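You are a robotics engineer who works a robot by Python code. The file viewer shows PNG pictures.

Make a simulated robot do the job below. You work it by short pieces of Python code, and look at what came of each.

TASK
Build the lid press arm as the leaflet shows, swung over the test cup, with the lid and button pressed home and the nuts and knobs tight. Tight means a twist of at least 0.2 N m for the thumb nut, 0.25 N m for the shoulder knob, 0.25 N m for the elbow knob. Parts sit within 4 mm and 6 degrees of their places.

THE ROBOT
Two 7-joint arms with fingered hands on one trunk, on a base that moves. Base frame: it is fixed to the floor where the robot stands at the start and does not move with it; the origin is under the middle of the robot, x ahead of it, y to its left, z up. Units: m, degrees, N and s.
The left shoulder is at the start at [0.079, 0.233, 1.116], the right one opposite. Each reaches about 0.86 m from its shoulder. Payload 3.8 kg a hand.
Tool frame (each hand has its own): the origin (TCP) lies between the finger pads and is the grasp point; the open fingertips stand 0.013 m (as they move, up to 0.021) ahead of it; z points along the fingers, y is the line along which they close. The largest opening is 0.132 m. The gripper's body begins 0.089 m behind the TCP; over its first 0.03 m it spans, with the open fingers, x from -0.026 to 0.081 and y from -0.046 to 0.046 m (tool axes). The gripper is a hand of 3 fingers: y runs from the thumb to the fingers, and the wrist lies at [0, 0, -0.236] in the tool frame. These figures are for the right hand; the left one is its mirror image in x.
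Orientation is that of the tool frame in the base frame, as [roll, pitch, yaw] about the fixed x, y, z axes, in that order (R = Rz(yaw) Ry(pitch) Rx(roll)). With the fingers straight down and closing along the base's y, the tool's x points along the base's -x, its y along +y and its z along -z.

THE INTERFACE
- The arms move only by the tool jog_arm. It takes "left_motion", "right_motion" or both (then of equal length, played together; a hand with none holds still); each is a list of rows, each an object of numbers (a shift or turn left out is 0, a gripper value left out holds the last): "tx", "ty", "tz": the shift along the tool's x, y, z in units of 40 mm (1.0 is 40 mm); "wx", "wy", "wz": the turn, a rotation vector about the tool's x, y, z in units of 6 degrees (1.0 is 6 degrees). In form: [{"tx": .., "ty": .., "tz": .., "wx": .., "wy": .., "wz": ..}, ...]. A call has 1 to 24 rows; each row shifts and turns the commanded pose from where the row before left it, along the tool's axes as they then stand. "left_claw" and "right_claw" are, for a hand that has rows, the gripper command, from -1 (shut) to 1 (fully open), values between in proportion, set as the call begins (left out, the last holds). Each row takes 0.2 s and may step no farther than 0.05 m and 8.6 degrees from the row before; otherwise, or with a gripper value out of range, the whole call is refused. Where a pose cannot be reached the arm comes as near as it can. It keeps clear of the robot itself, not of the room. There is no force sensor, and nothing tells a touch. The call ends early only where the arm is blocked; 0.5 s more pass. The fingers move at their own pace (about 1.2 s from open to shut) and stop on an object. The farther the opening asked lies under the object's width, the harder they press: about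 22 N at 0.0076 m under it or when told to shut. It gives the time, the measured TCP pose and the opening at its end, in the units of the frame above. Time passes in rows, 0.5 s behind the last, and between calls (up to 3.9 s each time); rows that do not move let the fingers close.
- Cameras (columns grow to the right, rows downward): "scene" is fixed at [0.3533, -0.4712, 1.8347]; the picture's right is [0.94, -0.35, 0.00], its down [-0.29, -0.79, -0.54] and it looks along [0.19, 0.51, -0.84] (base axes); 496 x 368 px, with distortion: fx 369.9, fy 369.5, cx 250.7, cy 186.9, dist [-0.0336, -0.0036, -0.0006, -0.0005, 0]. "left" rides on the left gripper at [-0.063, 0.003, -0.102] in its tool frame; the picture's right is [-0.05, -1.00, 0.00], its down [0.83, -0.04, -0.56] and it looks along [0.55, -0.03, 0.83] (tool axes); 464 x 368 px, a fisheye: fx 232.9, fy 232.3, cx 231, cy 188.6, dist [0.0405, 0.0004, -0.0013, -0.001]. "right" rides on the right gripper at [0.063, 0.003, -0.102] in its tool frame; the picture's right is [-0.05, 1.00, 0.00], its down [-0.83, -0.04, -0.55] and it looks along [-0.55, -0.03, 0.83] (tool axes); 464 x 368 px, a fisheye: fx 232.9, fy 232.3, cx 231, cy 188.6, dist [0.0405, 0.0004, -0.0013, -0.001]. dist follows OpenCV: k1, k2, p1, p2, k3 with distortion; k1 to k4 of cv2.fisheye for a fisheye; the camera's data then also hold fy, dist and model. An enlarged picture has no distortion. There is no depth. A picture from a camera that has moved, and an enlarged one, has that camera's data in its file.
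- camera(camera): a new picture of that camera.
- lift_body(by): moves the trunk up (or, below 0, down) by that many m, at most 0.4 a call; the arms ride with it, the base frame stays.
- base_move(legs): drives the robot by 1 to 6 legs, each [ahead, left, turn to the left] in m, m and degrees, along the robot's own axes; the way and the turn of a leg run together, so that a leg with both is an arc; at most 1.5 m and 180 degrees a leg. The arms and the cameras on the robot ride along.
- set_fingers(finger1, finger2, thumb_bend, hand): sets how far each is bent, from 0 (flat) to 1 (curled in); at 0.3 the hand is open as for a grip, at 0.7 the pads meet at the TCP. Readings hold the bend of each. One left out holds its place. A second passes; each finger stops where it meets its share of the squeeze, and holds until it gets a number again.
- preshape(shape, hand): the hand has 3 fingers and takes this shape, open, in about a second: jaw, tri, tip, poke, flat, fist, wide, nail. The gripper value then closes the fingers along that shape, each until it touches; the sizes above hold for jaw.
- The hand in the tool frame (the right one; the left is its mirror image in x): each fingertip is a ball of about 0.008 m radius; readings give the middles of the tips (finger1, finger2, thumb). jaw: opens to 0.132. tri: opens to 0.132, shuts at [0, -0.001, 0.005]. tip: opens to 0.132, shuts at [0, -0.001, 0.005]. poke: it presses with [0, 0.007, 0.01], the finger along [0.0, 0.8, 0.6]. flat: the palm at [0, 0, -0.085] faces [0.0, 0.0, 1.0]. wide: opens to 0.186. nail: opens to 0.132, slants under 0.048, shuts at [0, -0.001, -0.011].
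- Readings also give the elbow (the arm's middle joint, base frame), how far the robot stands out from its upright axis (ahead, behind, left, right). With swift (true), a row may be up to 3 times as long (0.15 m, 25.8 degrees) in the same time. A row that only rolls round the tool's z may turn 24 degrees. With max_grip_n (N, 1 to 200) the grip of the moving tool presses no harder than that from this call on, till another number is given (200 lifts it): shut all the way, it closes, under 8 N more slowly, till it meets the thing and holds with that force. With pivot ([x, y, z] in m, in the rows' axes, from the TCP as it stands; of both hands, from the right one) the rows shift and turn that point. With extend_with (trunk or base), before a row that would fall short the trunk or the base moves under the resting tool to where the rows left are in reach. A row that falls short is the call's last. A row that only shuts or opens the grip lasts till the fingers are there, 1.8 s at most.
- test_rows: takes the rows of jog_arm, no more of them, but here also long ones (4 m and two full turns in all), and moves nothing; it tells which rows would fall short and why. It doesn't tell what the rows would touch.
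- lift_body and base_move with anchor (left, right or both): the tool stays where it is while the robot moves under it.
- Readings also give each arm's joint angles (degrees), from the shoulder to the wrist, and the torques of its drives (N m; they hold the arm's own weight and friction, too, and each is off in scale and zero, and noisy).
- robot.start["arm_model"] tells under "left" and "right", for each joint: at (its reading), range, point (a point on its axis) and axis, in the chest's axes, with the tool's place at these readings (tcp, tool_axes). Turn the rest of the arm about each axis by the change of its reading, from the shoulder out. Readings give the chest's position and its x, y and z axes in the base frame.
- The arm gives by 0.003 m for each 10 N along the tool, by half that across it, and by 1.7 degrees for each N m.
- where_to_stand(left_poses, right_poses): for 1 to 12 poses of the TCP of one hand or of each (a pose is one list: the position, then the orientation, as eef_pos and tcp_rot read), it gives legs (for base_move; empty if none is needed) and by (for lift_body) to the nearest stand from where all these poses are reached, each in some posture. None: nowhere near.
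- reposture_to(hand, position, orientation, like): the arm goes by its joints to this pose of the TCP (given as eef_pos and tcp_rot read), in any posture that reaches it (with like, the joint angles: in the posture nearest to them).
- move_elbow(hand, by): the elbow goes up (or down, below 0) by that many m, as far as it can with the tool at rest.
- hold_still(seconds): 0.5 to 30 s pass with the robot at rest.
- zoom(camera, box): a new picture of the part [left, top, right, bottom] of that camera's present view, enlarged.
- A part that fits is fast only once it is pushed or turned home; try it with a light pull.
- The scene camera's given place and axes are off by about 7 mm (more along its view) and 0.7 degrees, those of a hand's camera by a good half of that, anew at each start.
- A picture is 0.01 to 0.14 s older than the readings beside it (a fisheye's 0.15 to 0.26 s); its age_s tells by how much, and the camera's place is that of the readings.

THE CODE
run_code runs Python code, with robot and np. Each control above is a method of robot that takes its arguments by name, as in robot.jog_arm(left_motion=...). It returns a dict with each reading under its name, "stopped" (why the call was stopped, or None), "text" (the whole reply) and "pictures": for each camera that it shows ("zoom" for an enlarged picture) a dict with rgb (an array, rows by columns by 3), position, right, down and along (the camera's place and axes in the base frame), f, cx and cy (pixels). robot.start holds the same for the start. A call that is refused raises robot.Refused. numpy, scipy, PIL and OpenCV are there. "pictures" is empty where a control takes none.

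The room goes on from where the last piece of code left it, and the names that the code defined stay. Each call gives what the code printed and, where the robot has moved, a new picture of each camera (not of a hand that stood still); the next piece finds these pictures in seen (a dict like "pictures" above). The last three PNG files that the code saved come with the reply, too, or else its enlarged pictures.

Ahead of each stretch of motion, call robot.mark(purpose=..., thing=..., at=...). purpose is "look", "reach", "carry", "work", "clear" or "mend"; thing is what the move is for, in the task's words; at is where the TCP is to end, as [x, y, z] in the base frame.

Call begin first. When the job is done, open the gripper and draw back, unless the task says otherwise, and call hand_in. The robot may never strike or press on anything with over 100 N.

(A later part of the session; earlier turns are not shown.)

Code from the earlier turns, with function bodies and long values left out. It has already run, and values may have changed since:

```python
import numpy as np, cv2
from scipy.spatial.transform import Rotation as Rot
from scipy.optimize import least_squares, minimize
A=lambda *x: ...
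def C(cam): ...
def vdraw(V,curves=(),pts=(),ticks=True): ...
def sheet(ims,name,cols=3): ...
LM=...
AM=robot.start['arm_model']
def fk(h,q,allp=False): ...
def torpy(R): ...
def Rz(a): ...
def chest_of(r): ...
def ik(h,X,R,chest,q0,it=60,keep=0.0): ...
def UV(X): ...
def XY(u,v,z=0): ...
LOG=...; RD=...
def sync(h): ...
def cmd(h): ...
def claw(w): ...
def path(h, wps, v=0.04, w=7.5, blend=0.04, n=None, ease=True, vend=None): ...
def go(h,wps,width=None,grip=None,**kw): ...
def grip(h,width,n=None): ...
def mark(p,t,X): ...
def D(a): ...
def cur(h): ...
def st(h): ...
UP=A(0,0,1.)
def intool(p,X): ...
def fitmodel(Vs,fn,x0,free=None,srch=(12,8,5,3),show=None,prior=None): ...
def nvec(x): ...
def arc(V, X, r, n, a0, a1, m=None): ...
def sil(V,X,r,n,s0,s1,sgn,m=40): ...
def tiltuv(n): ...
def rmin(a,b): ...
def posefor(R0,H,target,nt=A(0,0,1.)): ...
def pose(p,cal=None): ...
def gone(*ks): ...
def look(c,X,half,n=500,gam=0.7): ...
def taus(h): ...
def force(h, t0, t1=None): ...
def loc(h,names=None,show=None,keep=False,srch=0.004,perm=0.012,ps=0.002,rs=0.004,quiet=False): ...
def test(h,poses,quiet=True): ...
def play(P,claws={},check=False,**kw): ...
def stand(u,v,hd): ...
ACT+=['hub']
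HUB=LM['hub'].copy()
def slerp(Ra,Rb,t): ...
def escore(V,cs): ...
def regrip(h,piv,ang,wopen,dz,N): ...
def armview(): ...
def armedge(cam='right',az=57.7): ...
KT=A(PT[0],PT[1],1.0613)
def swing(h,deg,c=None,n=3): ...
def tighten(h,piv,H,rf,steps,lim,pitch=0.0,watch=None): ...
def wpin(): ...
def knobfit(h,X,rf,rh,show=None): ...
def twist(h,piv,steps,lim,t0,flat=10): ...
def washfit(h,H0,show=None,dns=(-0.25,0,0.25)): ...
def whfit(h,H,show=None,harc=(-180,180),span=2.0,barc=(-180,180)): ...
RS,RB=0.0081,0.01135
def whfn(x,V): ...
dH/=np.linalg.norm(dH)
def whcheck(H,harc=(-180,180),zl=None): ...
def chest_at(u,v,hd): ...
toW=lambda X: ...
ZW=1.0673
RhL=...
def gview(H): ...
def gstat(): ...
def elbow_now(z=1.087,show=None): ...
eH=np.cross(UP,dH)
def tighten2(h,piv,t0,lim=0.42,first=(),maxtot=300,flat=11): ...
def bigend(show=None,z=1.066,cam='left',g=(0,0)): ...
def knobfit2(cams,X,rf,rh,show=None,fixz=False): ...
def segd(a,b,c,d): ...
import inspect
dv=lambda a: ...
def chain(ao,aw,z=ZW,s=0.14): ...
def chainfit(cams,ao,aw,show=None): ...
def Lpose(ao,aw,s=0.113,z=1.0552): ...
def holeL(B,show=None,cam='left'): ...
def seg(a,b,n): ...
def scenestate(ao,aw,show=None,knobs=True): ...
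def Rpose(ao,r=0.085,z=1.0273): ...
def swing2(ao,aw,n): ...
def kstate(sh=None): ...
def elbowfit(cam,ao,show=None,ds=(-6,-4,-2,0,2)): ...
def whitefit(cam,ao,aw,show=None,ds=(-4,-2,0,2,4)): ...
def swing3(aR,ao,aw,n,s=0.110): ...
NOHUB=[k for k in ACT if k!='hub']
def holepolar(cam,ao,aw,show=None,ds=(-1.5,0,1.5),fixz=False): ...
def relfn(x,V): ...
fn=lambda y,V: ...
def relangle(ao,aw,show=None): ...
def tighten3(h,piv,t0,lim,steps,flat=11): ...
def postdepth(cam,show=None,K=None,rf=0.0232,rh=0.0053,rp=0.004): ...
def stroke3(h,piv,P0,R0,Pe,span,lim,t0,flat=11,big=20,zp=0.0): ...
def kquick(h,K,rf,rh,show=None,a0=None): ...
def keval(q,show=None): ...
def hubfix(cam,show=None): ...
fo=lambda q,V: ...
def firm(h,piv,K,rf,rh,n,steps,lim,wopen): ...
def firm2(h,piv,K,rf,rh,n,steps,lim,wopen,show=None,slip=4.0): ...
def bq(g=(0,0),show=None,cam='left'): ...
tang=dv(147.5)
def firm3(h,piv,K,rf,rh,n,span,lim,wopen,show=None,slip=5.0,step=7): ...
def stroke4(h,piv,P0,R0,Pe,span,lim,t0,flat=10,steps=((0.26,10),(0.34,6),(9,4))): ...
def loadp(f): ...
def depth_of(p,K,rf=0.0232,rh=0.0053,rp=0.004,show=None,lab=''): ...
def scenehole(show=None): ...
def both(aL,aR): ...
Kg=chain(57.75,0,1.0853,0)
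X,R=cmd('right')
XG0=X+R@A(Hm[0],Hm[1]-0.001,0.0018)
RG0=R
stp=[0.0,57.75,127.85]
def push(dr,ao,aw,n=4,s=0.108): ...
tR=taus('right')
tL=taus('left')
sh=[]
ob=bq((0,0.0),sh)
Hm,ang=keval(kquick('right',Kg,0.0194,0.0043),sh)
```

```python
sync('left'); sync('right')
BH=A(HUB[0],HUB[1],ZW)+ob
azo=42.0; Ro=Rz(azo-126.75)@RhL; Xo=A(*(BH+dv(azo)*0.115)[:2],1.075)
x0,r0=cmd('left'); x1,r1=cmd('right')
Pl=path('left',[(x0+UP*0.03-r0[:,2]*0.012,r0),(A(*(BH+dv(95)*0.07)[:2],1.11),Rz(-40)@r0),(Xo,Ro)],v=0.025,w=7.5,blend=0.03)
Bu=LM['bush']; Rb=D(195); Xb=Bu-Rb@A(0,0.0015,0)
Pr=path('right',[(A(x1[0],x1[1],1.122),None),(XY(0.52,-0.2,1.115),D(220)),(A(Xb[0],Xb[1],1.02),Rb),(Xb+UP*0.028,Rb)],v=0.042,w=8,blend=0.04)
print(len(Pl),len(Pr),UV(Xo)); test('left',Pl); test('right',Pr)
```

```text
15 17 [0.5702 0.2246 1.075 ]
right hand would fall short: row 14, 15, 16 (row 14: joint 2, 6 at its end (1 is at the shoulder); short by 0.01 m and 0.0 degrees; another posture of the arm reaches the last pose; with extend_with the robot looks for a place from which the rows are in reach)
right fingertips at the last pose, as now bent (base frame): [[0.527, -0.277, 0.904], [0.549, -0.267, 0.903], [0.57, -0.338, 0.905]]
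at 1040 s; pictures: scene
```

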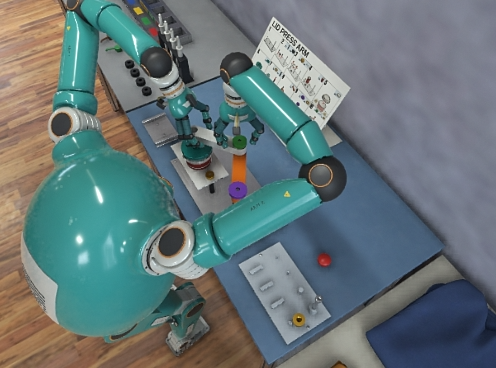

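```python
ch=chest_of(RD); q0=A(RD['right_joint angles']); print(q0,UV(ch[0]))
for yaw in (150,180,195,210):
    for qs in ([120,120,-70,120,120,-100,0],[100,135,-50,120,100,-100,0],[150,130,-100,120,150,-90,0],[60,135,-20,120,70,-100,-50],[20,120,0,110,20,-100,-100]):
        q,e,el=ik('right',Bu,D(yaw),ch,qs,it=150)
        print(yaw,q.round(0),'err %.4f'%e,'elbow',UV(el).round(2))
for yaw in (150,170,185):
    R_=D(yaw); P=path('right',[(A(x1[0],x1[1],1.122),None),(XY(0.52,-0.2,1.115),D((240+yaw)/2)),(A(Xb[0],Xb[1],1.02),R_),(Xb,R_)],v=0.042,w=8,blend=0.04)
    print(yaw); test('right',P)
print(robot.where_to_stand(right_poses=[[*Xb,*torpy(Rb)],[*(BH+UP*0.015),*torpy(D(127))],[*(BH+UP*0.15),*torpy(D(127))]])['text'])
for L in LOG:
    if 542<L.get('time_s',0)<555 or 567<L.get('time_s',0)<569: print(L['time_s'],UV(A(L['right_eef_pos'])).round(3),L['right_joint angles'],UV(A(L['chest position'])).round(3))
```

```text
[ 132.1   57.1  -66.7  110.6  119.3 -100.3  -50.6] [0.2103 0.0273 1.1005]
150 [102. 147. -98. 139.  98. -70. -37.] err 0.0001 elbow [ 0.22 -0.49  1.21]
150 [102. 147. -98. 139.  98. -70. -37.] err 0.0001 elbow [ 0.22 -0.49  1.21]
150 [102. 147. -98. 139.  98. -70. -37.] err 0.0001 elbow [ 0.22 -0.49  1.21]
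150 [ 93. 147. -93. 139. 101. -65. -38.] err 0.0001 elbow [ 0.22 -0.48  1.24]
150 [ 72. 147. -82. 139. 108. -52. -41.] err 0.0001 elbow [ 0.25 -0.45  1.29]
180 [102. 147. -98. 139.  98. -70. -67.] err 0.0001 elbow [ 0.22 -0.49  1.21]
180 [102. 147. -98. 139.  98. -70. -67.] err 0.0001 elbow [ 0.22 -0.49  1.21]
180 [102. 147. -98. 139.  98. -70. -67.] err 0.0001 elbow [ 0.22 -0.49  1.21]
180 [ 96. 147. -95. 139. 100. -67. -67.] err 0.0001 elbow [ 0.22 -0.48  1.23]
180 [ 76. 147. -84. 139. 107. -55. -71.] err 0.0000 elbow [ 0.24 -0.46  1.28]
195 [102. 147. -98. 139.  98. -70. -82.] err 0.0002 elbow [ 0.22 -0.49  1.21]
195 [102. 147. -98. 139.  98. -70. -82.] err 0.0000 elbow [ 0.22 -0.49  1.21]
195 [102. 147. -98. 139.  98. -70. -82.] err 0.0002 elbow [ 0.22 -0.49  1.21]
195 [102. 147. -98. 139.  98. -70. -82.] err 0.0001 elbow [ 0.22 -0.49  1.21]
195 [ 79. 147. -85. 139. 106. -56. -85.] err 0.0001 elbow [ 0.24 -0.46  1.28]
210 [102. 147. -98. 139.  98. -70. -97.] err 0.0001 elbow [ 0.22 -0.49  1.21]
210 [102. 147. -98. 139.  98. -70. -97.] err 0.0001 elbow [ 0.22 -0.49  1.21]
210 [102. 147. -98. 139.  98. -70. -97.] err 0.0002 elbow [ 0.22 -0.49  1.21]
210 [101. 147. -98. 139.  98. -70. -97.] err 0.0001 elbow [ 0.22 -0.48  1.22]
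210 [  79.  147.  -85.  139.  106.  -56. -100.] err 0.0000 elbow [ 0.24 -0.46  1.28]
150
right hand would fall short: row 15, 16, 17, 18 (row 15: joint 2, 6 at its end (1 is at the shoulder); short by 0.037 m and 0.0 degrees; another posture of the arm reaches the last pose; with extend_with the robot looks for a place from which the rows are in reach)
right fingertips at the last pose, as now bent (base frame): [[0.555, -0.266, 0.875], [0.578, -0.274, 0.875], [0.542, -0.34, 0.877]]
170
right hand would fall short: row 15, 16, 17, 18 (row 15: joint 2 at its end (1 is at the shoulder); short by 0.039 m and 0.0 degrees; another posture of the arm reaches the last pose; with extend_with the robot looks for a place from which the rows are in reach)
right fingertips at the last pose, as now bent (base frame): [[0.542, -0.268, 0.876], [0.566, -0.268, 0.876], [0.555, -0.342, 0.877]]
185
right hand would fall short: row 15, 16, 17, 18 (row 15: joint 2 at its end (1 is at the shoulder); short by 0.04 m and 0.0 degrees; another posture of the arm reaches the last pose; with extend_with the robot looks for a place from which the rows are in reach)
right fingertips at the last pose, as now bent (base frame): [[0.533, -0.273, 0.875], [0.556, -0.266, 0.875], [0.564, -0.341, 0.876]]
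legs: [[0.0, 0.075, 0.0]]
by: 0.0
543.0 [ 0.487 -0.333  0.863] [109.2, 104.0, -97.4, 122.5, 97.8, -70.3, -74.7] [0.125 0.04  1.106]
544.3 [ 0.489 -0.334  0.875] [110.3, 104.8, -96.0, 122.5, 99.5, -72.5, -75.2] [0.125 0.04  1.106]
545.8 [ 0.489 -0.334  0.875] [110.3, 104.8, -96.0, 122.5, 99.5, -72.5, -75.2] [0.125 0.04  1.106]
548.2 [ 0.487 -0.338  0.879] [107.4, 106.4, -92.5, 123.7, 98.6, -72.1, -15.9] [0.125 0.04  1.106]
550.0 [ 0.491 -0.338  0.863] [105.4, 105.0, -93.4, 123.0, 96.9, -69.7, -15.6] [0.125 0.04  1.106]
550.3 [ 0.491 -0.337  0.863] [105.4, 104.8, -93.4, 122.9, 96.8, -69.8, -15.4] [0.125 0.04  1.106]
551.6 [ 0.491 -0.337  0.863] [105.5, 104.8, -93.3, 122.9, 96.8, -69.9, -15.3] [0.125 0.04  1.106]
552.7 [ 0.49  -0.338  0.879] [106.6, 105.9, -91.8, 123.1, 98.5, -72.0, -16.0] [0.125 0.04  1.106]
554.2 [ 0.49  -0.338  0.879] [106.5, 105.9, -91.8, 123.1, 98.5, -72.0, -16.0] [0.125 0.04  1.106]
567.2 [ 0.714 -0.37   0.857] [103.9, 68.4, -88.2, 57.5, 105.1, -79.5, -71.2] [0.125 0.042 1.107]
568.5 [ 0.715 -0.371  0.857] [103.8, 68.2, -88.1, 57.2, 105.1, -79.6, -71.4] [0.125 0.041 1.107]
at 1040 s; pictures: scene
```

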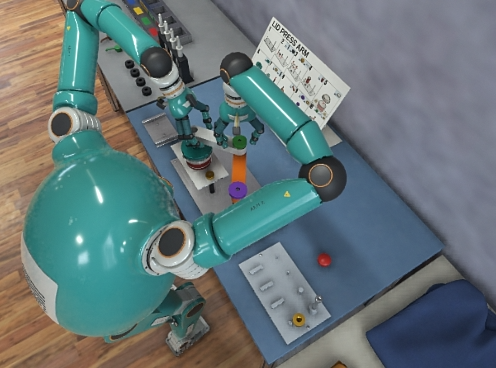

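```python
rg=A(AM['right']['range'])
def ikm(h,X,R,chest,q0):
    # IK with a pull toward the middle of the ranges, as a guess of the robot's own choice
    rgs=A(AM[h]['range']); c,Rc=chest; mid=rgs.mean(1); half=(rgs[:,1]-rgs[:,0])/2
    def res(q):
        T,RT=fk(h,q); return np.r_[(c+Rc@T-X)*1000,np.degrees(Rot.from_matrix(Rc@RT@R.T).as_rotvec())*3,0.5*((q-mid)/half)**4]
    s=least_squares(res,np.clip(q0,rgs[:,0]+1,rgs[:,1]-1),bounds=(rgs[:,0],rgs[:,1])); q=s.x
    return q,np.linalg.norm(s.fun[:6]),np.minimum(q-rgs[:,0],rgs[:,1]-q).min()
Rod=LM['rod']; Btn=XY(0.648,-0.299,0.862)
poses={'bush':(Bu,D(195)),'bushup':(Bu+UP*0.12,D(195)),'rod':(A(Rod[0],Rod[1],0.955),D(180)),'rodup':(A(Rod[0],Rod[1],1.1),D(170)),'btn':(Btn,D(150)),'hub0':(BH+UP*0.012,D(127)),'hub1':(A(BH[0],BH[1],1.2),D(127))}
for du,dvv in ((0,0),(-0.03,0),(-0.05,0),(-0.085,0.013),(0,0.075),(-0.03,0.04),(-0.05,0.04),(-0.03,0.07)):
    c2=(ch[0]+XY(du,dvv,0),ch[1]); out=[]
    for k,(X,R) in poses.items():
        q,e,mg=ikm('right',X,R,c2,A(120,90,-80,115,115,-85,0)); out.append('%s %.0f%s'%(k,mg,'!' if e>1 else ''))
    q,e,mg=ikm('left',Xo,Ro,c2,A(RD['left_joint angles'])); out.append('L %.0f'%mg)
    print(du,dvv,' '.join(out))
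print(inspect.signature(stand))
```

```text
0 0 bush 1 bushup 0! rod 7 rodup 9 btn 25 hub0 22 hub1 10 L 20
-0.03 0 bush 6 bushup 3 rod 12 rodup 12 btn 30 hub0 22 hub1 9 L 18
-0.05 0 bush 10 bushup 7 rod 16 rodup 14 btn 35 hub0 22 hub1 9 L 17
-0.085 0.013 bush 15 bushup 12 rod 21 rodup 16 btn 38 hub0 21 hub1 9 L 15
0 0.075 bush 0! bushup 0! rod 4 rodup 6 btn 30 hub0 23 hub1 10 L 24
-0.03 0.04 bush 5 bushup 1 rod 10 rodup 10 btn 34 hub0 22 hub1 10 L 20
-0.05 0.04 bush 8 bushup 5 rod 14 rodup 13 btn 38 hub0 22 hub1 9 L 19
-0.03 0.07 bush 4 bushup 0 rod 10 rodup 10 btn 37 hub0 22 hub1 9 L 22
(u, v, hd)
at 1040 s; pictures: none, as the robot has not moved
```

```python
sft=XY(0.08,0,0)
Pl=path('left',[(x0+UP*0.03-r0[:,2]*0.012,r0),(A(*(BH+dv(80)*0.06)[:2],1.115),Rz(-40)@r0),(A(Xo[0],Xo[1],1.11)+sft*0.5,Ro)],v=0.025,w=7.5,blend=0.03)
Pr=path('right',[(A(x1[0],x1[1],1.122),None),(XY(0.57,-0.15,1.115),D(220)),(A(Xb[0],Xb[1],1.03)+sft,Rb)],v=0.042,w=8,blend=0.04)
test('left',Pl); test('right',Pr); print(len(Pl),len(Pr))
mark('reach','brass bushing',Xb)
r=play({'left':Pl,'right':Pr},{'right':claw(0.05),'left':claw(0.08)})
if not r.get('stopped'):
    stand(0.0966,0.0184,12); sync('left'); sync('right'); st('right'); st('left'); print(UV(A(RD['chest position'])))
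    loc('right',NOHUB)
```

```text
15 14
stand [0.0995 0.0149 0.    ] 12.387279429766945
right t 1045.1 uvz [ 0.4865 -0.4043  1.033 ] rpy [-179.7    0.  -165. ] | meas-cmd mm [0. 0. 0.] deg [0. 0. 0.] | w 0.05
   q [116.8, 132.8, -77.4, 118.0, 111.8, -102.0, -79.3] tau [2.17, -0.58, 3.06, -2.43, -0.06, 0.08, -0.01] elbow [ 0.217 -0.505  1.198] tips [[12.2, 32.9, 4.1], [-11.9, 33.2, 4.7], [0.5, -34.1, 3.9]]
left t 1045.1 uvz [0.5292 0.2259 1.1097] rpy [-179.8  -25.1 -138. ] | meas-cmd mm [0. 0. 0.] deg [0. 0. 0.] | w 0.0791
   q [127.0, 57.5, -71.5, 77.5, -47.1, 108.9, -0.1] tau [13.91, 4.23, 6.55, -0.96, 0.32, -0.1, 0.01] elbow [0.367 0.45  1.23 ] tips [[-11.9, 48.3, 6.1], [12.1, 47.9, 5.6], [0.1, -49.3, 3.3]]
[0.1318 0.027  1.101 ]
loc right corr [ 2.9  0.7 -1.9] [-0.03 -0.03  0.1 ] sd [0.6 0.5 0.6] s_nr:0.0 bush:0.1 t1:0.1
at 1045 s; pictures: scene, right, left, 5611_zoom.png, 5612_zoom.png, 5613_zoom.png
```

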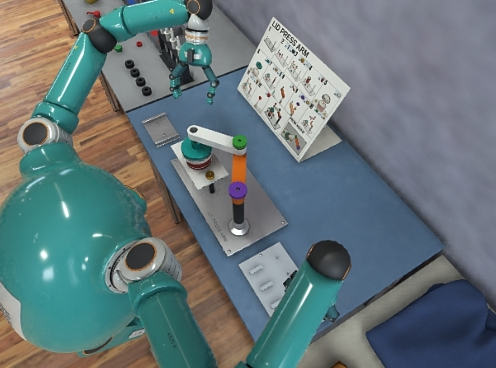

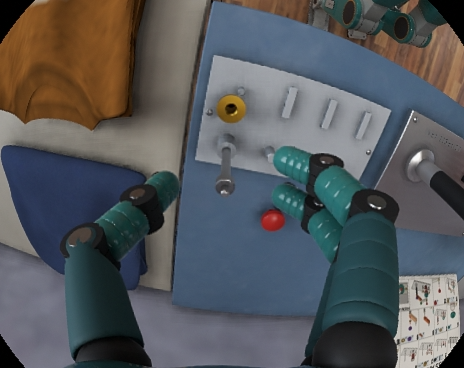

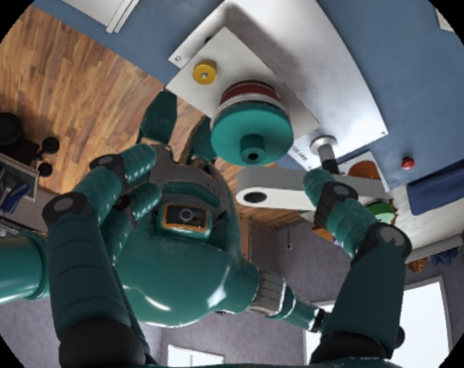

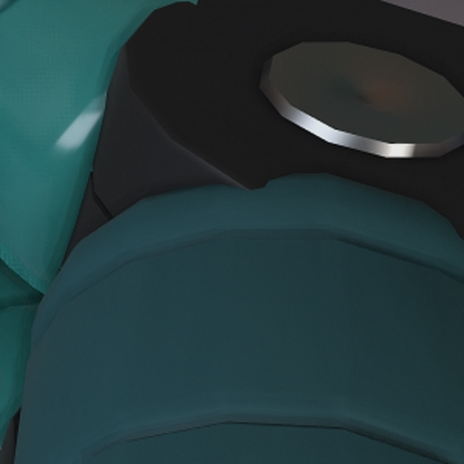

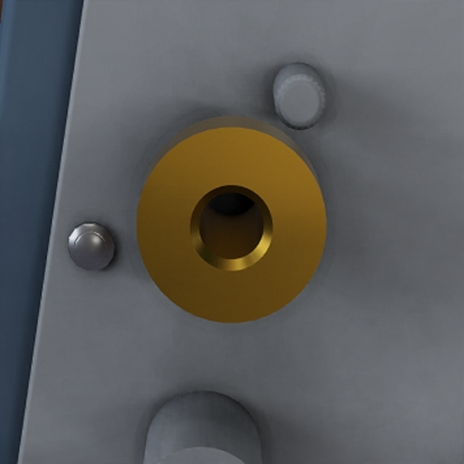

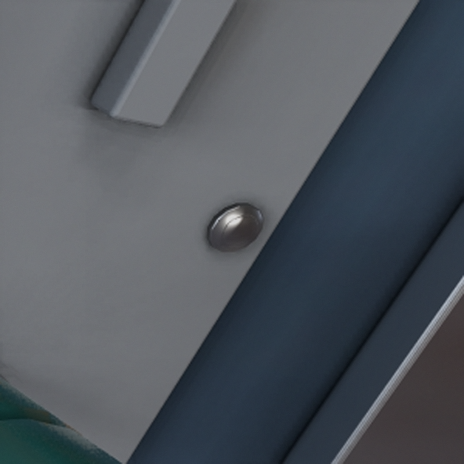

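```python
sync('right')
VRod0=look('right',A(Rod[0],Rod[1],0.955),0.03,n=500); VBtn0=look('right',XY(0.648,-0.299,0.855),0.035,n=500)
sh=[vdraw(VRod0,pts=[Rod]),vdraw(VBtn0,pts=[Btn])]
Pr=path('right',[(Xb+UP*0.022,Rb)],v=0.03); Pl=path('left',[(Xo,Ro)],v=0.02)
test('right',path('right',[(Xb,Rb)],v=0.03)); test('left',Pl)
play({'right':Pr,'left':Pl}); st('right'); st('left')
V=look('right',Bu-UP*0.008,0.03,n=600)
bushfn=lambda x,V:[arc(V,x[:3],0.016,nvec(x),-180,180),arc(V,x[:3],0.007,nvec(x),-180,180),arc(V,x[:3]-nvec(x)*0.012,0.016,nvec(x),-70,70),arc(V,x[:3]-nvec(x)*0.032,0.011,nvec(x),-60,60)]
x,m=fitmodel([V],bushfn,[*Bu,0,0],free=[1,1,1,0,0],srch=(30,22,14,8,5,3),show=sh); print(UV(x[:3]),m,intool(C('right'),x[:3]).round(1))
sh.append(look('right',A(Rod[0],Rod[1],0.92),0.06,n=600)['rgb'])
sheet(sh,'a.png',3)
```

```text
right t 1047.2 uvz [ 0.4837 -0.4028  0.9019] rpy [-179.7   -0.1 -164.9] | meas-cmd mm [-2.2 -0.2  0.5] deg [-0.37  0.05  0.06] | w 0.05
   q [109.7, 134.1, -96.3, 126.3, 100.9, -77.7, -79.1] tau [2.32, 0.85, 3.47, -1.54, -0.02, 0.0, -0.06] elbow [ 0.209 -0.502  1.197] tips [[12.2, 32.9, 4.1], [-11.9, 33.2, 4.7], [0.5, -34.1, 3.9]]
left t 1047.2 uvz [0.5709 0.2244 1.074 ] rpy [-179.8  -25.1 -137.9] | meas-cmd mm [ 0.7 -0.3 -1. ] deg [-0.19 -0.1   0.18] | w 0.0791
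   q [124.5, 51.8, -73.0, 68.6, -51.7, 108.4, -6.2] tau [14.63, 5.05, 6.52, -0.92, 0.35, -0.07, 0.0] elbow [0.389 0.428 1.209] tips [[-11.9, 48.3, 6.1], [12.1, 47.9, 5.6], [0.1, -49.3, 3.3]]
[ 0.485  -0.4011  0.8798] 0.2532539165144027 [-1.8  1.5 22.1]
at 1047 s; pictures: scene, right, left, a.png
```

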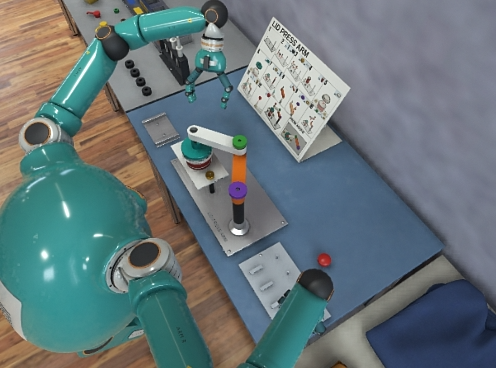

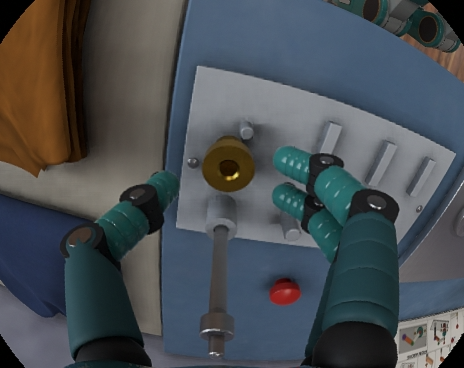

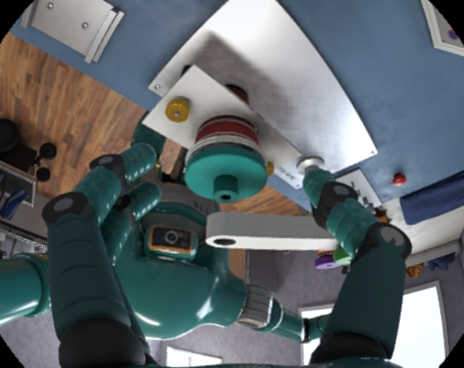

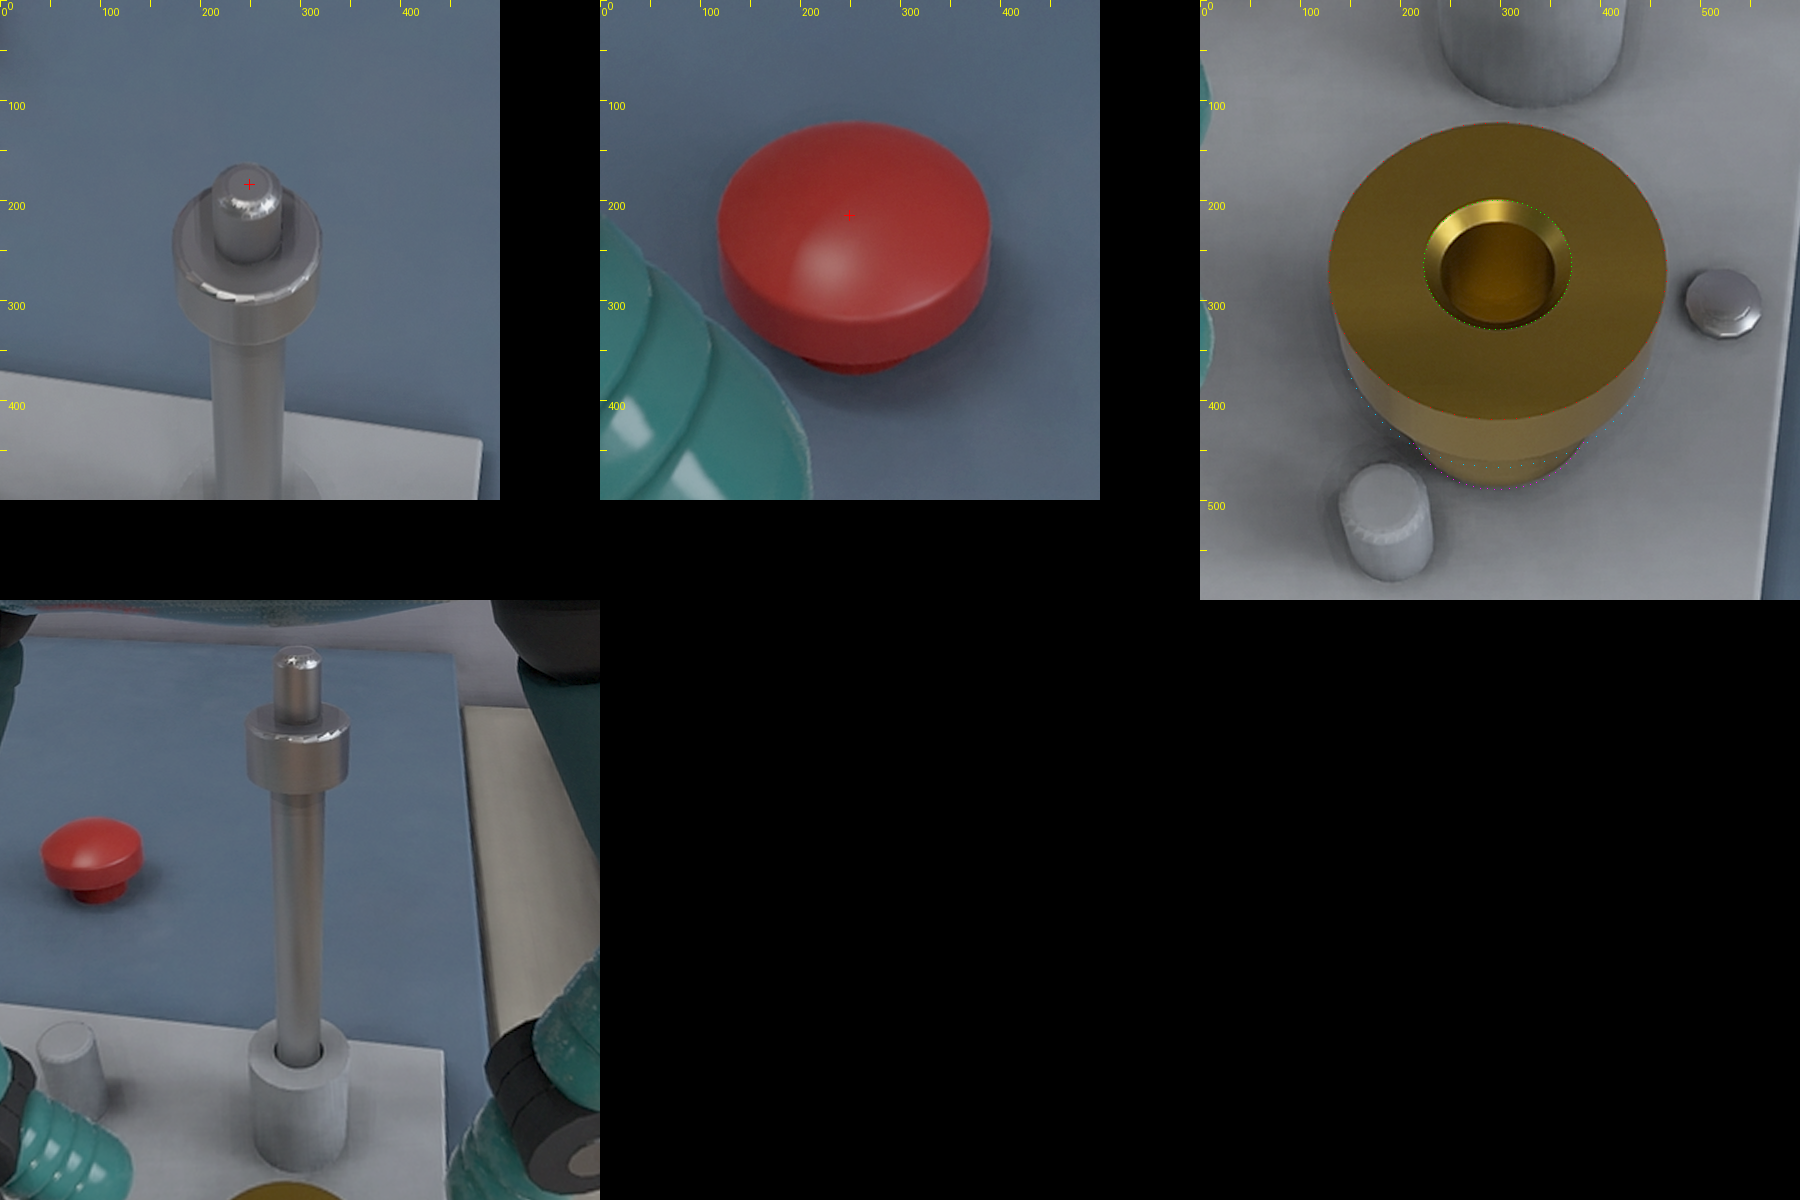

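```python
Hb=intool(C('right'),x[:3])/1000; X,R=cmd('right'); Xg=X+R@A(Hb[0],Hb[1]-0.0017,Hb[2]-0.0008)
mark('reach','brass bushing',Xg)
go('right',[(Xg,R)],v=0.015)
bushfn=lambda x,V:[arc(V,x[:3],0.016,nvec(x),-180,180),arc(V,x[:3],0.007,nvec(x),-180,180),arc(V,x[:3]-nvec(x)*0.0015,0.0054,nvec(x),90,270),arc(V,x[:3]-nvec(x)*0.0102,0.016,nvec(x),-45,45),arc(V,x[:3]-nvec(x)*0.0318,0.0108,nvec(x),-50,50)]
def bushfit(H,show=None,tilt=True):
    T,R=cur('right'); X=T+R@H[0]; n=R@H[1]; V=look('right',X-n*0.008,0.027,n=600)
    x,m=max([fitmodel([V],bushfn,[*(X+UP*dz),n[0]/n[2],n[1]/n[2]],free=[1,1,1,tilt,tilt],srch=(22,14,8,5,3)) for dz in (-0.0015,0,0.0015)],key=lambda r:escore(V,bushfn(r[0],V)))
    if show is not None: show.append(vdraw(V,bushfn(x,V)))
    H=(R.T@(x[:3]-T),R.T@nvec(x)); print('   bushing top',UV(x[:3]),'tilt',tiltuv(nvec(x)),'in tool',(H[0]*1000).round(1),H[1].round(3),'med %.2f'%m); return H,x
sh=[]; Hb,x=bushfit((A(0,0.0017,0.0008),A(0,0,-1.)),sh); sheet(sh,'a.png',3); st('right')
```

```text
bushing top [ 0.4857 -0.4008  0.8772] tilt [-0.16  0.05] in tool [0.7 1.5 2.7] [ 0.004 -0.004 -1.   ] med 0.25
right t 1048.3 uvz [ 0.4868 -0.402   0.8799] rpy [-179.7   -0.1 -165. ] | meas-cmd mm [-0.9  0.3 -0.1] deg [-0.3  -0.    0.01] | w 0.05
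   q [108.0, 132.6, -99.1, 126.3, 98.9, -73.4, -78.4] tau [1.97, 0.76, 3.21, -1.07, -0.12, 0.02, -0.01] elbow [ 0.219 -0.5    1.197] tips [[12.2, 32.9, 4.1], [-11.9, 33.2, 4.7], [0.5, -34.1, 3.9]]
at 1048 s; pictures: scene, right, a.png
```

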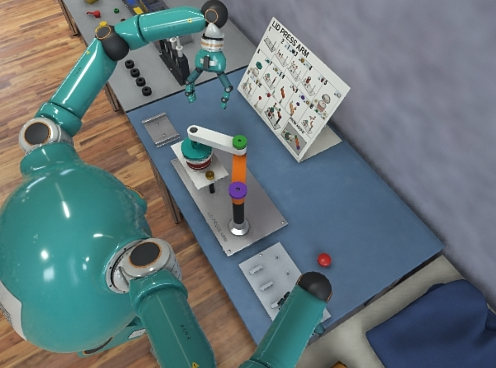

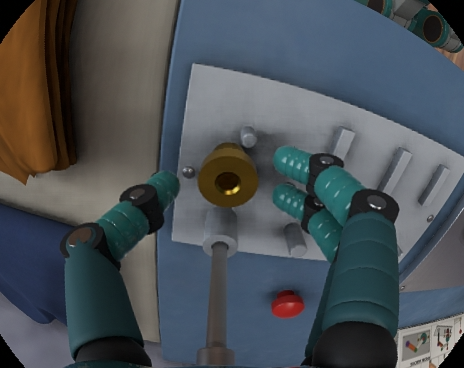

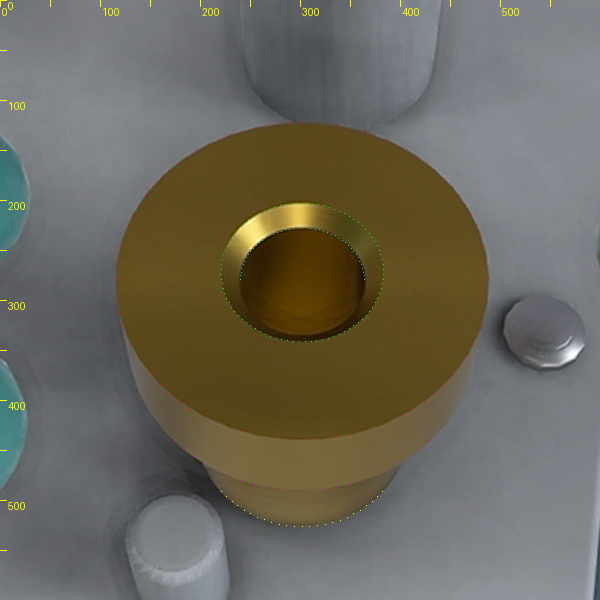

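```python
X,R=cmd('right'); play({'right':[(X+R@A(0.0006,0,0.0024),R)]},{'right':claw(0.044)})
grip('right',0.0,12); print(RD['right_width'],RD['right_fingertips'])
X,R=cmd('right'); mark('carry','brass bushing',BH+UP*0.012)
go('right',[(X+UP*0.045,R)],v=0.015); gone('bush'); NOHUB=[k for k in ACT if k!='hub']
print(RD['right_width'],RD['right_fingertips'])
sh=[]; Hb,x=bushfit((A(0,0.0017,0.0004),A(0,0,-1.)),sh); sheet(sh,'a.png',3)
```

```text
0.0247 [[0.0118, 0.019, 0.0047], [-0.0117, 0.0197, 0.0048], [0.0006, -0.0222, 0.0043]]
0.0247 [[0.0121, 0.0182, 0.0046], [-0.0121, 0.0186, 0.0048], [-0.0002, -0.0206, 0.0035]]
   bushing top [ 0.4842 -0.4014  0.9246] tilt [0.56 0.82] in tool [-1.   1.3 -1.3] [-0.007  0.012 -1.   ] med 0.26
at 1052 s; pictures: scene, right, a.png
```

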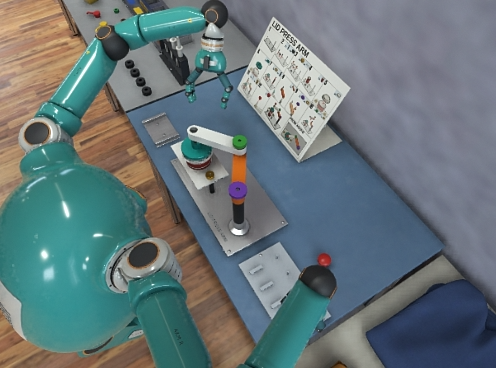

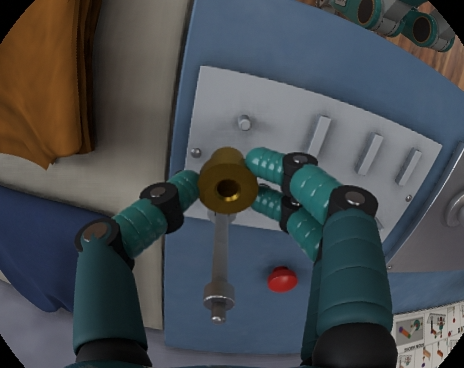

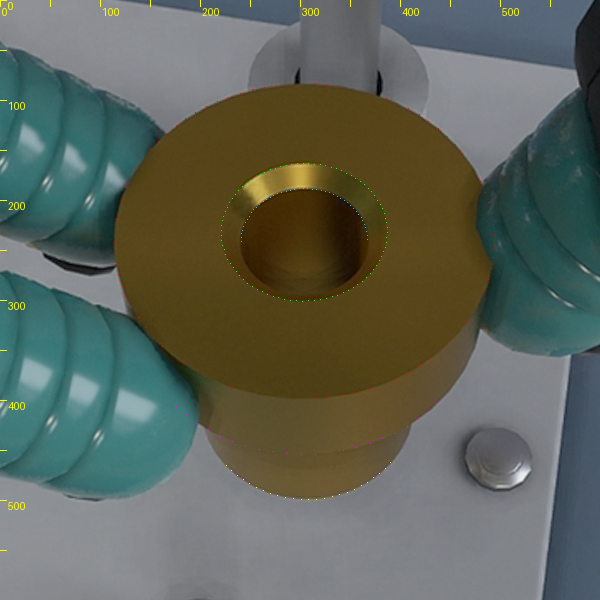

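```python
X,R=cmd('right'); Xh,Rh=posefor(D(126.6),Hb,BH+UP*(0.032+0.010))
P=path('right',[(A(X[0],X[1],1.03),R),(XY(0.485,-0.22,1.125),D(175)),(A(*(Xh+XY(0,-0.04,0))[:2],1.125),Rh),(Xh,Rh)],v=0.042,w=8,blend=0.05)
test('right',P); print(len(P))
play({'right':P}); st('right')
sh=[]; Hb,x=bushfit(Hb,sh)
sh.append(look('right',BH+UP*0.012,0.04,n=600)['rgb']); sh.append(look('left',BH+UP*0.0,0.06,n=600)['rgb']); sh.append(look('scene',BH+UP*0.01,0.06,n=600)['rgb'])
sheet(sh,'a.png',3)
```

```text
19
right t 1056.0 uvz [0.4802 0.1478 1.1099] rpy [179.4   0.3 126.6] | meas-cmd mm [-2.9  0.1  2. ] deg [0.   0.2  0.01] | w 0.0246
   q [142.1, 38.9, -74.4, 90.5, 120.5, -98.0, 61.9] tau [19.63, 3.65, 3.48, -3.42, -0.1, 0.09, -0.03] elbow [ 0.498 -0.149  1.287] tips [[12.1, 18.2, 4.6], [-12.1, 18.6, 4.8], [-0.2, -20.6, 3.5]]
   bushing top [0.4822 0.1477 1.1113] tilt [ 0.51 -0.03] in tool [-1.3  1.5 -1.3] [-0.011  0.016 -1.   ] med 0.28
at 1056 s; pictures: scene, right, a.png
```

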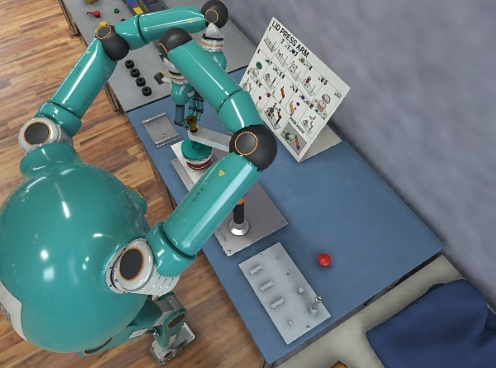

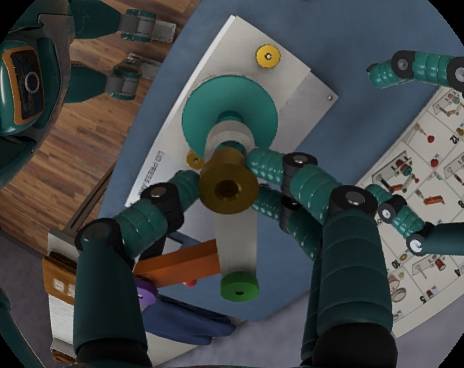

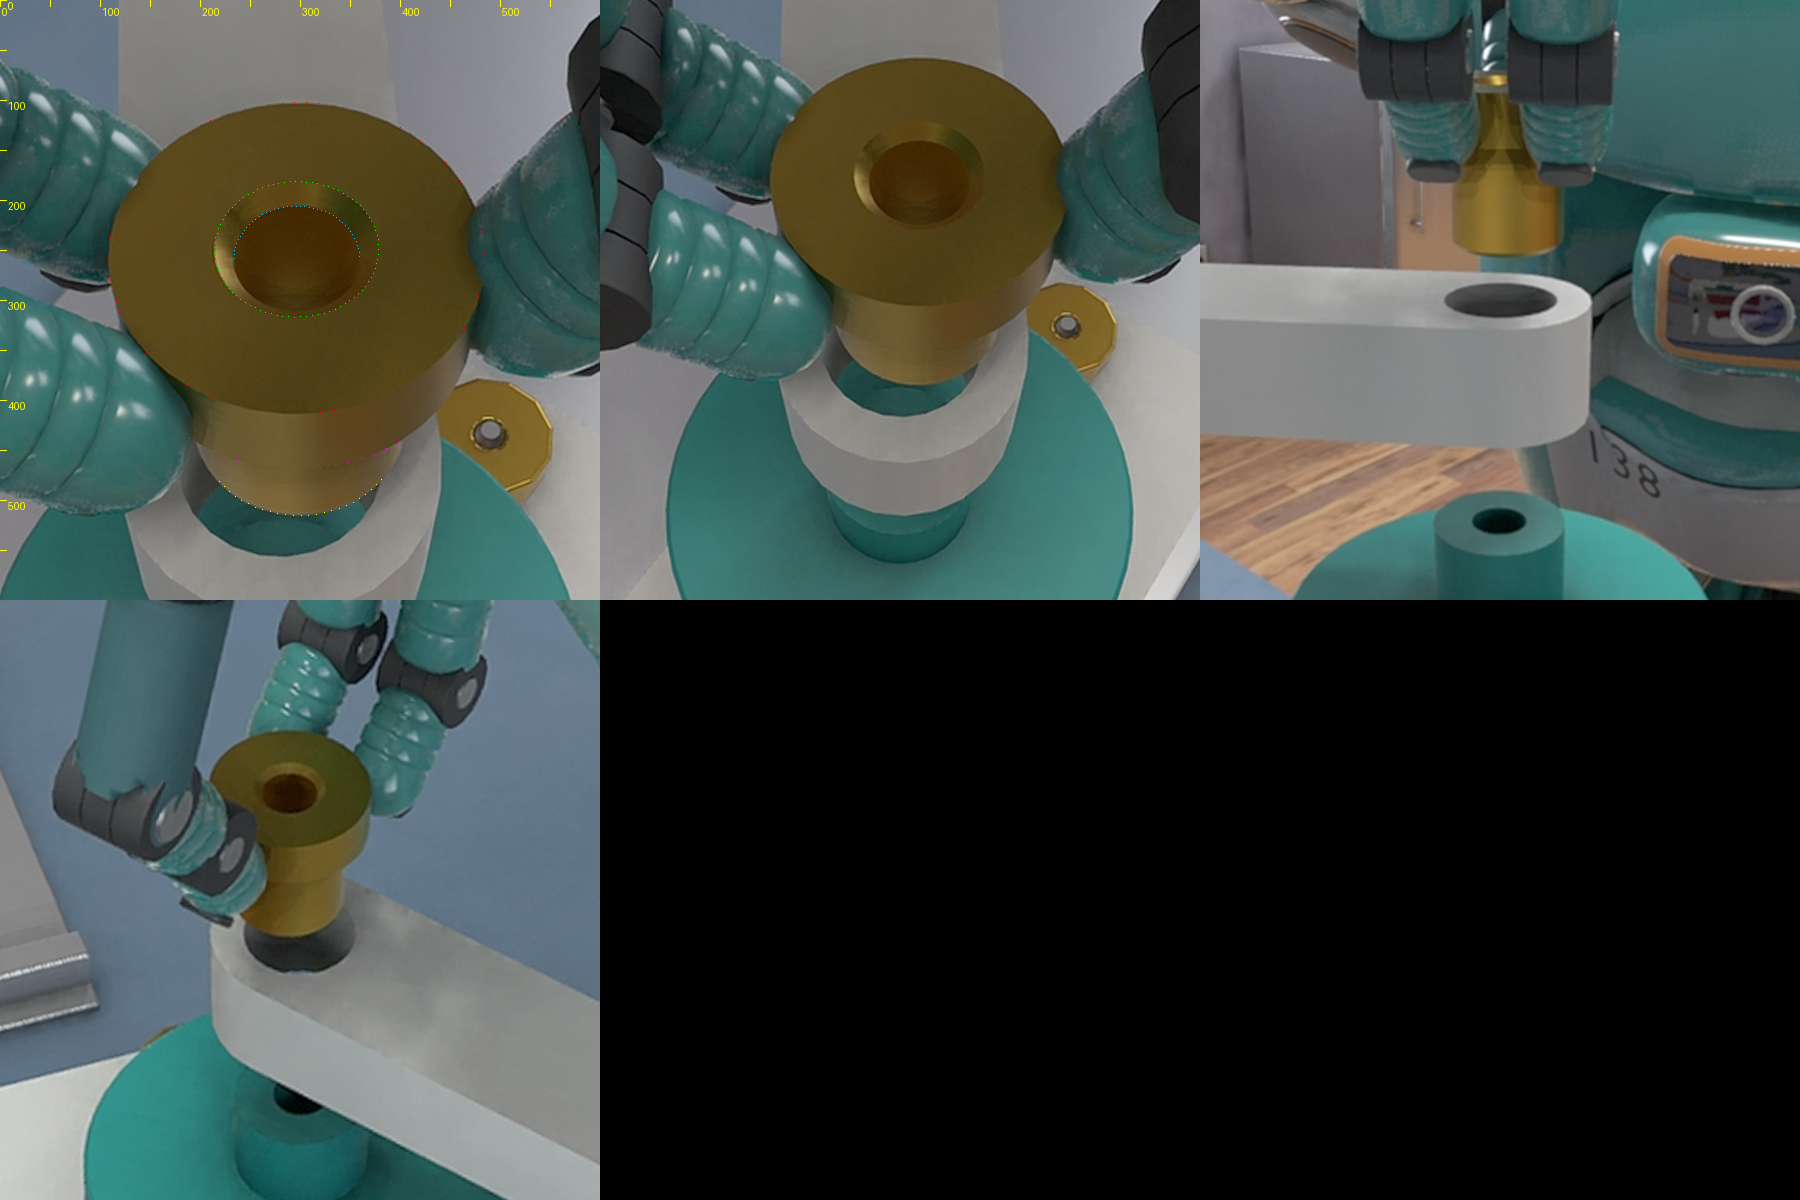

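```python
def lat(V,X):
    o,_=pose(V['src']); d=X-o; d[2]=0; d/=np.linalg.norm(d); return np.cross(d,UP)
def fitlat(V,curves,X,free_z=True,srch=(22,14,8,5,3),starts=((0,0),)):
    # shift the curves sideways and up/down in the picture only
    e=lat(V,X); fn=lambda s,V:curves(X+e*s[0]+UP*s[1],V)
    s,m=max([fitmodel([V],fn,list(s0),free=[1,free_z],srch=srch) for s0 in starts],key=lambda r:escore(V,fn(r[0],V)))
    return s,m,fn(s,V),e
ST=[(a,b) for a in (-0.003,0,0.003) for b in (-0.003,0,0.003)]
def bush_off(Hb,show=None,cams=('right','left','scene')):
    T,R=cur('right'); Xt=T+R@Hb[0]; n=R@Hb[1]; Bt=Xt-n*0.0318; Aa=[];b=[]
    for c in cams:
        V=look(c,(Bt+BH)/2+UP*0.003,0.03,n=600)
        ha={'right':(-75,75),'left':(-180,180),'scene':(-100,100)}[c]
        s1,m1,c1,e=fitlat(V,lambda X,V:[arc(V,X,RB,UP,*ha)],BH,starts=ST)
        if c=='right': cv=lambda X,V:bushfn(A(*(X+n*0.0318),n[0]/n[2],n[1]/n[2]),V)
        else: cv=lambda X,V:[sil(V,X+n*0.012,0.011,n,0,0.0105,1),sil(V,X+n*0.012,0.011,n,0,0.0105,-1),arc(V,X,0.0105,n,-65,65)]
        s2,m2,c2,e2=fitlat(V,cv,Bt,starts=ST)
        off=(Bt+e2*s2[0]-BH-e*s1[0])@e; Aa.append(e[:2]); b.append(off)
        print('   ',c,'lateral %.2f mm, gap %.1f, med %.2f %.2f'%(off*1000,(Bt[2]+s2[1]-BH[2]-s1[1])*1000,m1,m2))
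        if show is not None: show.append(vdraw(V,c1+c2))
    xy=np.linalg.lstsq(A(Aa),A(b),rcond=None)[0]; o=A(*xy,0); print('   bottom - hole: along %.2f across %.2f, resid'%(o@dH*1000,o@eH*1000),((A(Aa)@xy-b)*1000).round(2)); return o
sh=[]; o=bush_off(Hb,sh); sheet(sh,'a.png',3)
```

```text
right lateral 2.11 mm, gap 13.6, med 0.48 0.28
    left lateral 1.46 mm, gap 11.2, med 0.26 0.28
    scene lateral -2.46 mm, gap 11.1, med 0.26 0.64
   bottom - hole: along 1.34 across 2.14, resid [0.07 0.11 0.14]
at 1056 s; pictures: a.png
```

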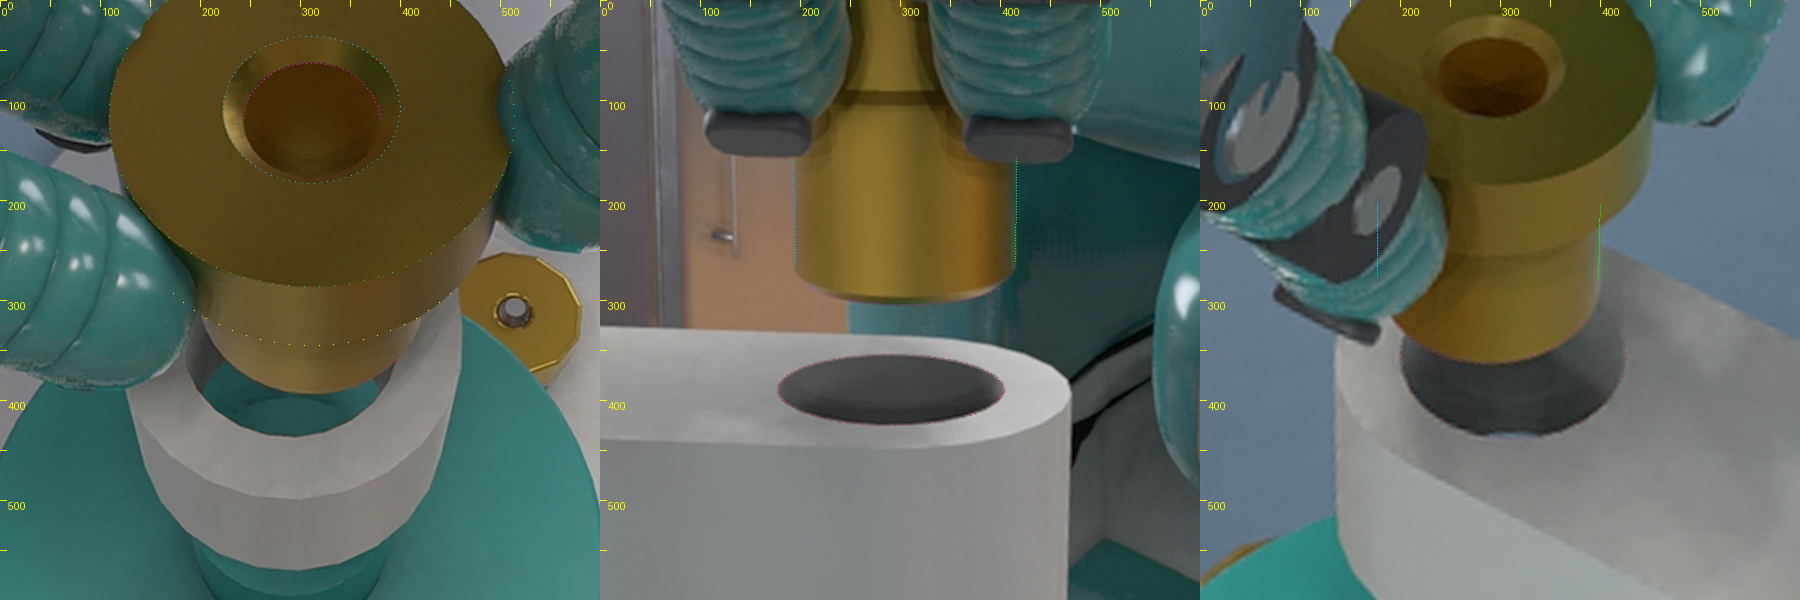

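```python
def shift(h,d,piv=None,level=None,n=2):
    X,R=cmd(h); Rn=R if level is None else rmin(level,UP)@R; piv=np.zeros(3) if piv is None else piv
    Pw=X+R@piv; play({h:[(Pw+d*(i/n)-(slerp(R,Rn,i/n))@piv,slerp(R,Rn,i/n)) for i in range(1,n+1)]})
def slerp(Ra,Rb,t): return Rot.from_rotvec(Rot.from_matrix(Rb@Ra.T).as_rotvec()*t).as_matrix()@Ra
T,R=cur('right'); pb=Hb[0]-Hb[1]*0.0318
shift('right',-o-UP*0.008,pb,R@Hb[1])
sh=[]; o=bush_off(Hb,sh); sheet(sh,'a.png',3); st('right')
```

```text
right lateral 0.14 mm, gap 2.3, med 0.26 0.53
    left lateral -0.13 mm, gap -0.3, med 0.25 0.47
    scene lateral 0.32 mm, gap -0.7, med 0.18 0.67
   bottom - hole: along -0.26 across 0.08, resid [-0.07 -0.12 -0.15]
right t 1056.9 uvz [0.4834 0.1475 1.1012] rpy [179.2   0.8 126.6] | meas-cmd mm [-2.  -0.5  1.3] deg [-0.2   0.21 -0.03] | w 0.0241
   q [141.4, 38.8, -74.9, 91.3, 119.5, -97.4, 62.0] tau [18.84, 2.81, 3.56, -3.86, -0.14, 0.12, 0.01] elbow [ 0.498 -0.145  1.283] tips [[12.1, 18.2, 4.6], [-12.1, 18.6, 4.8], [-1.1, -22.0, 3.5]]
at 1057 s; pictures: scene, right, a.png
```

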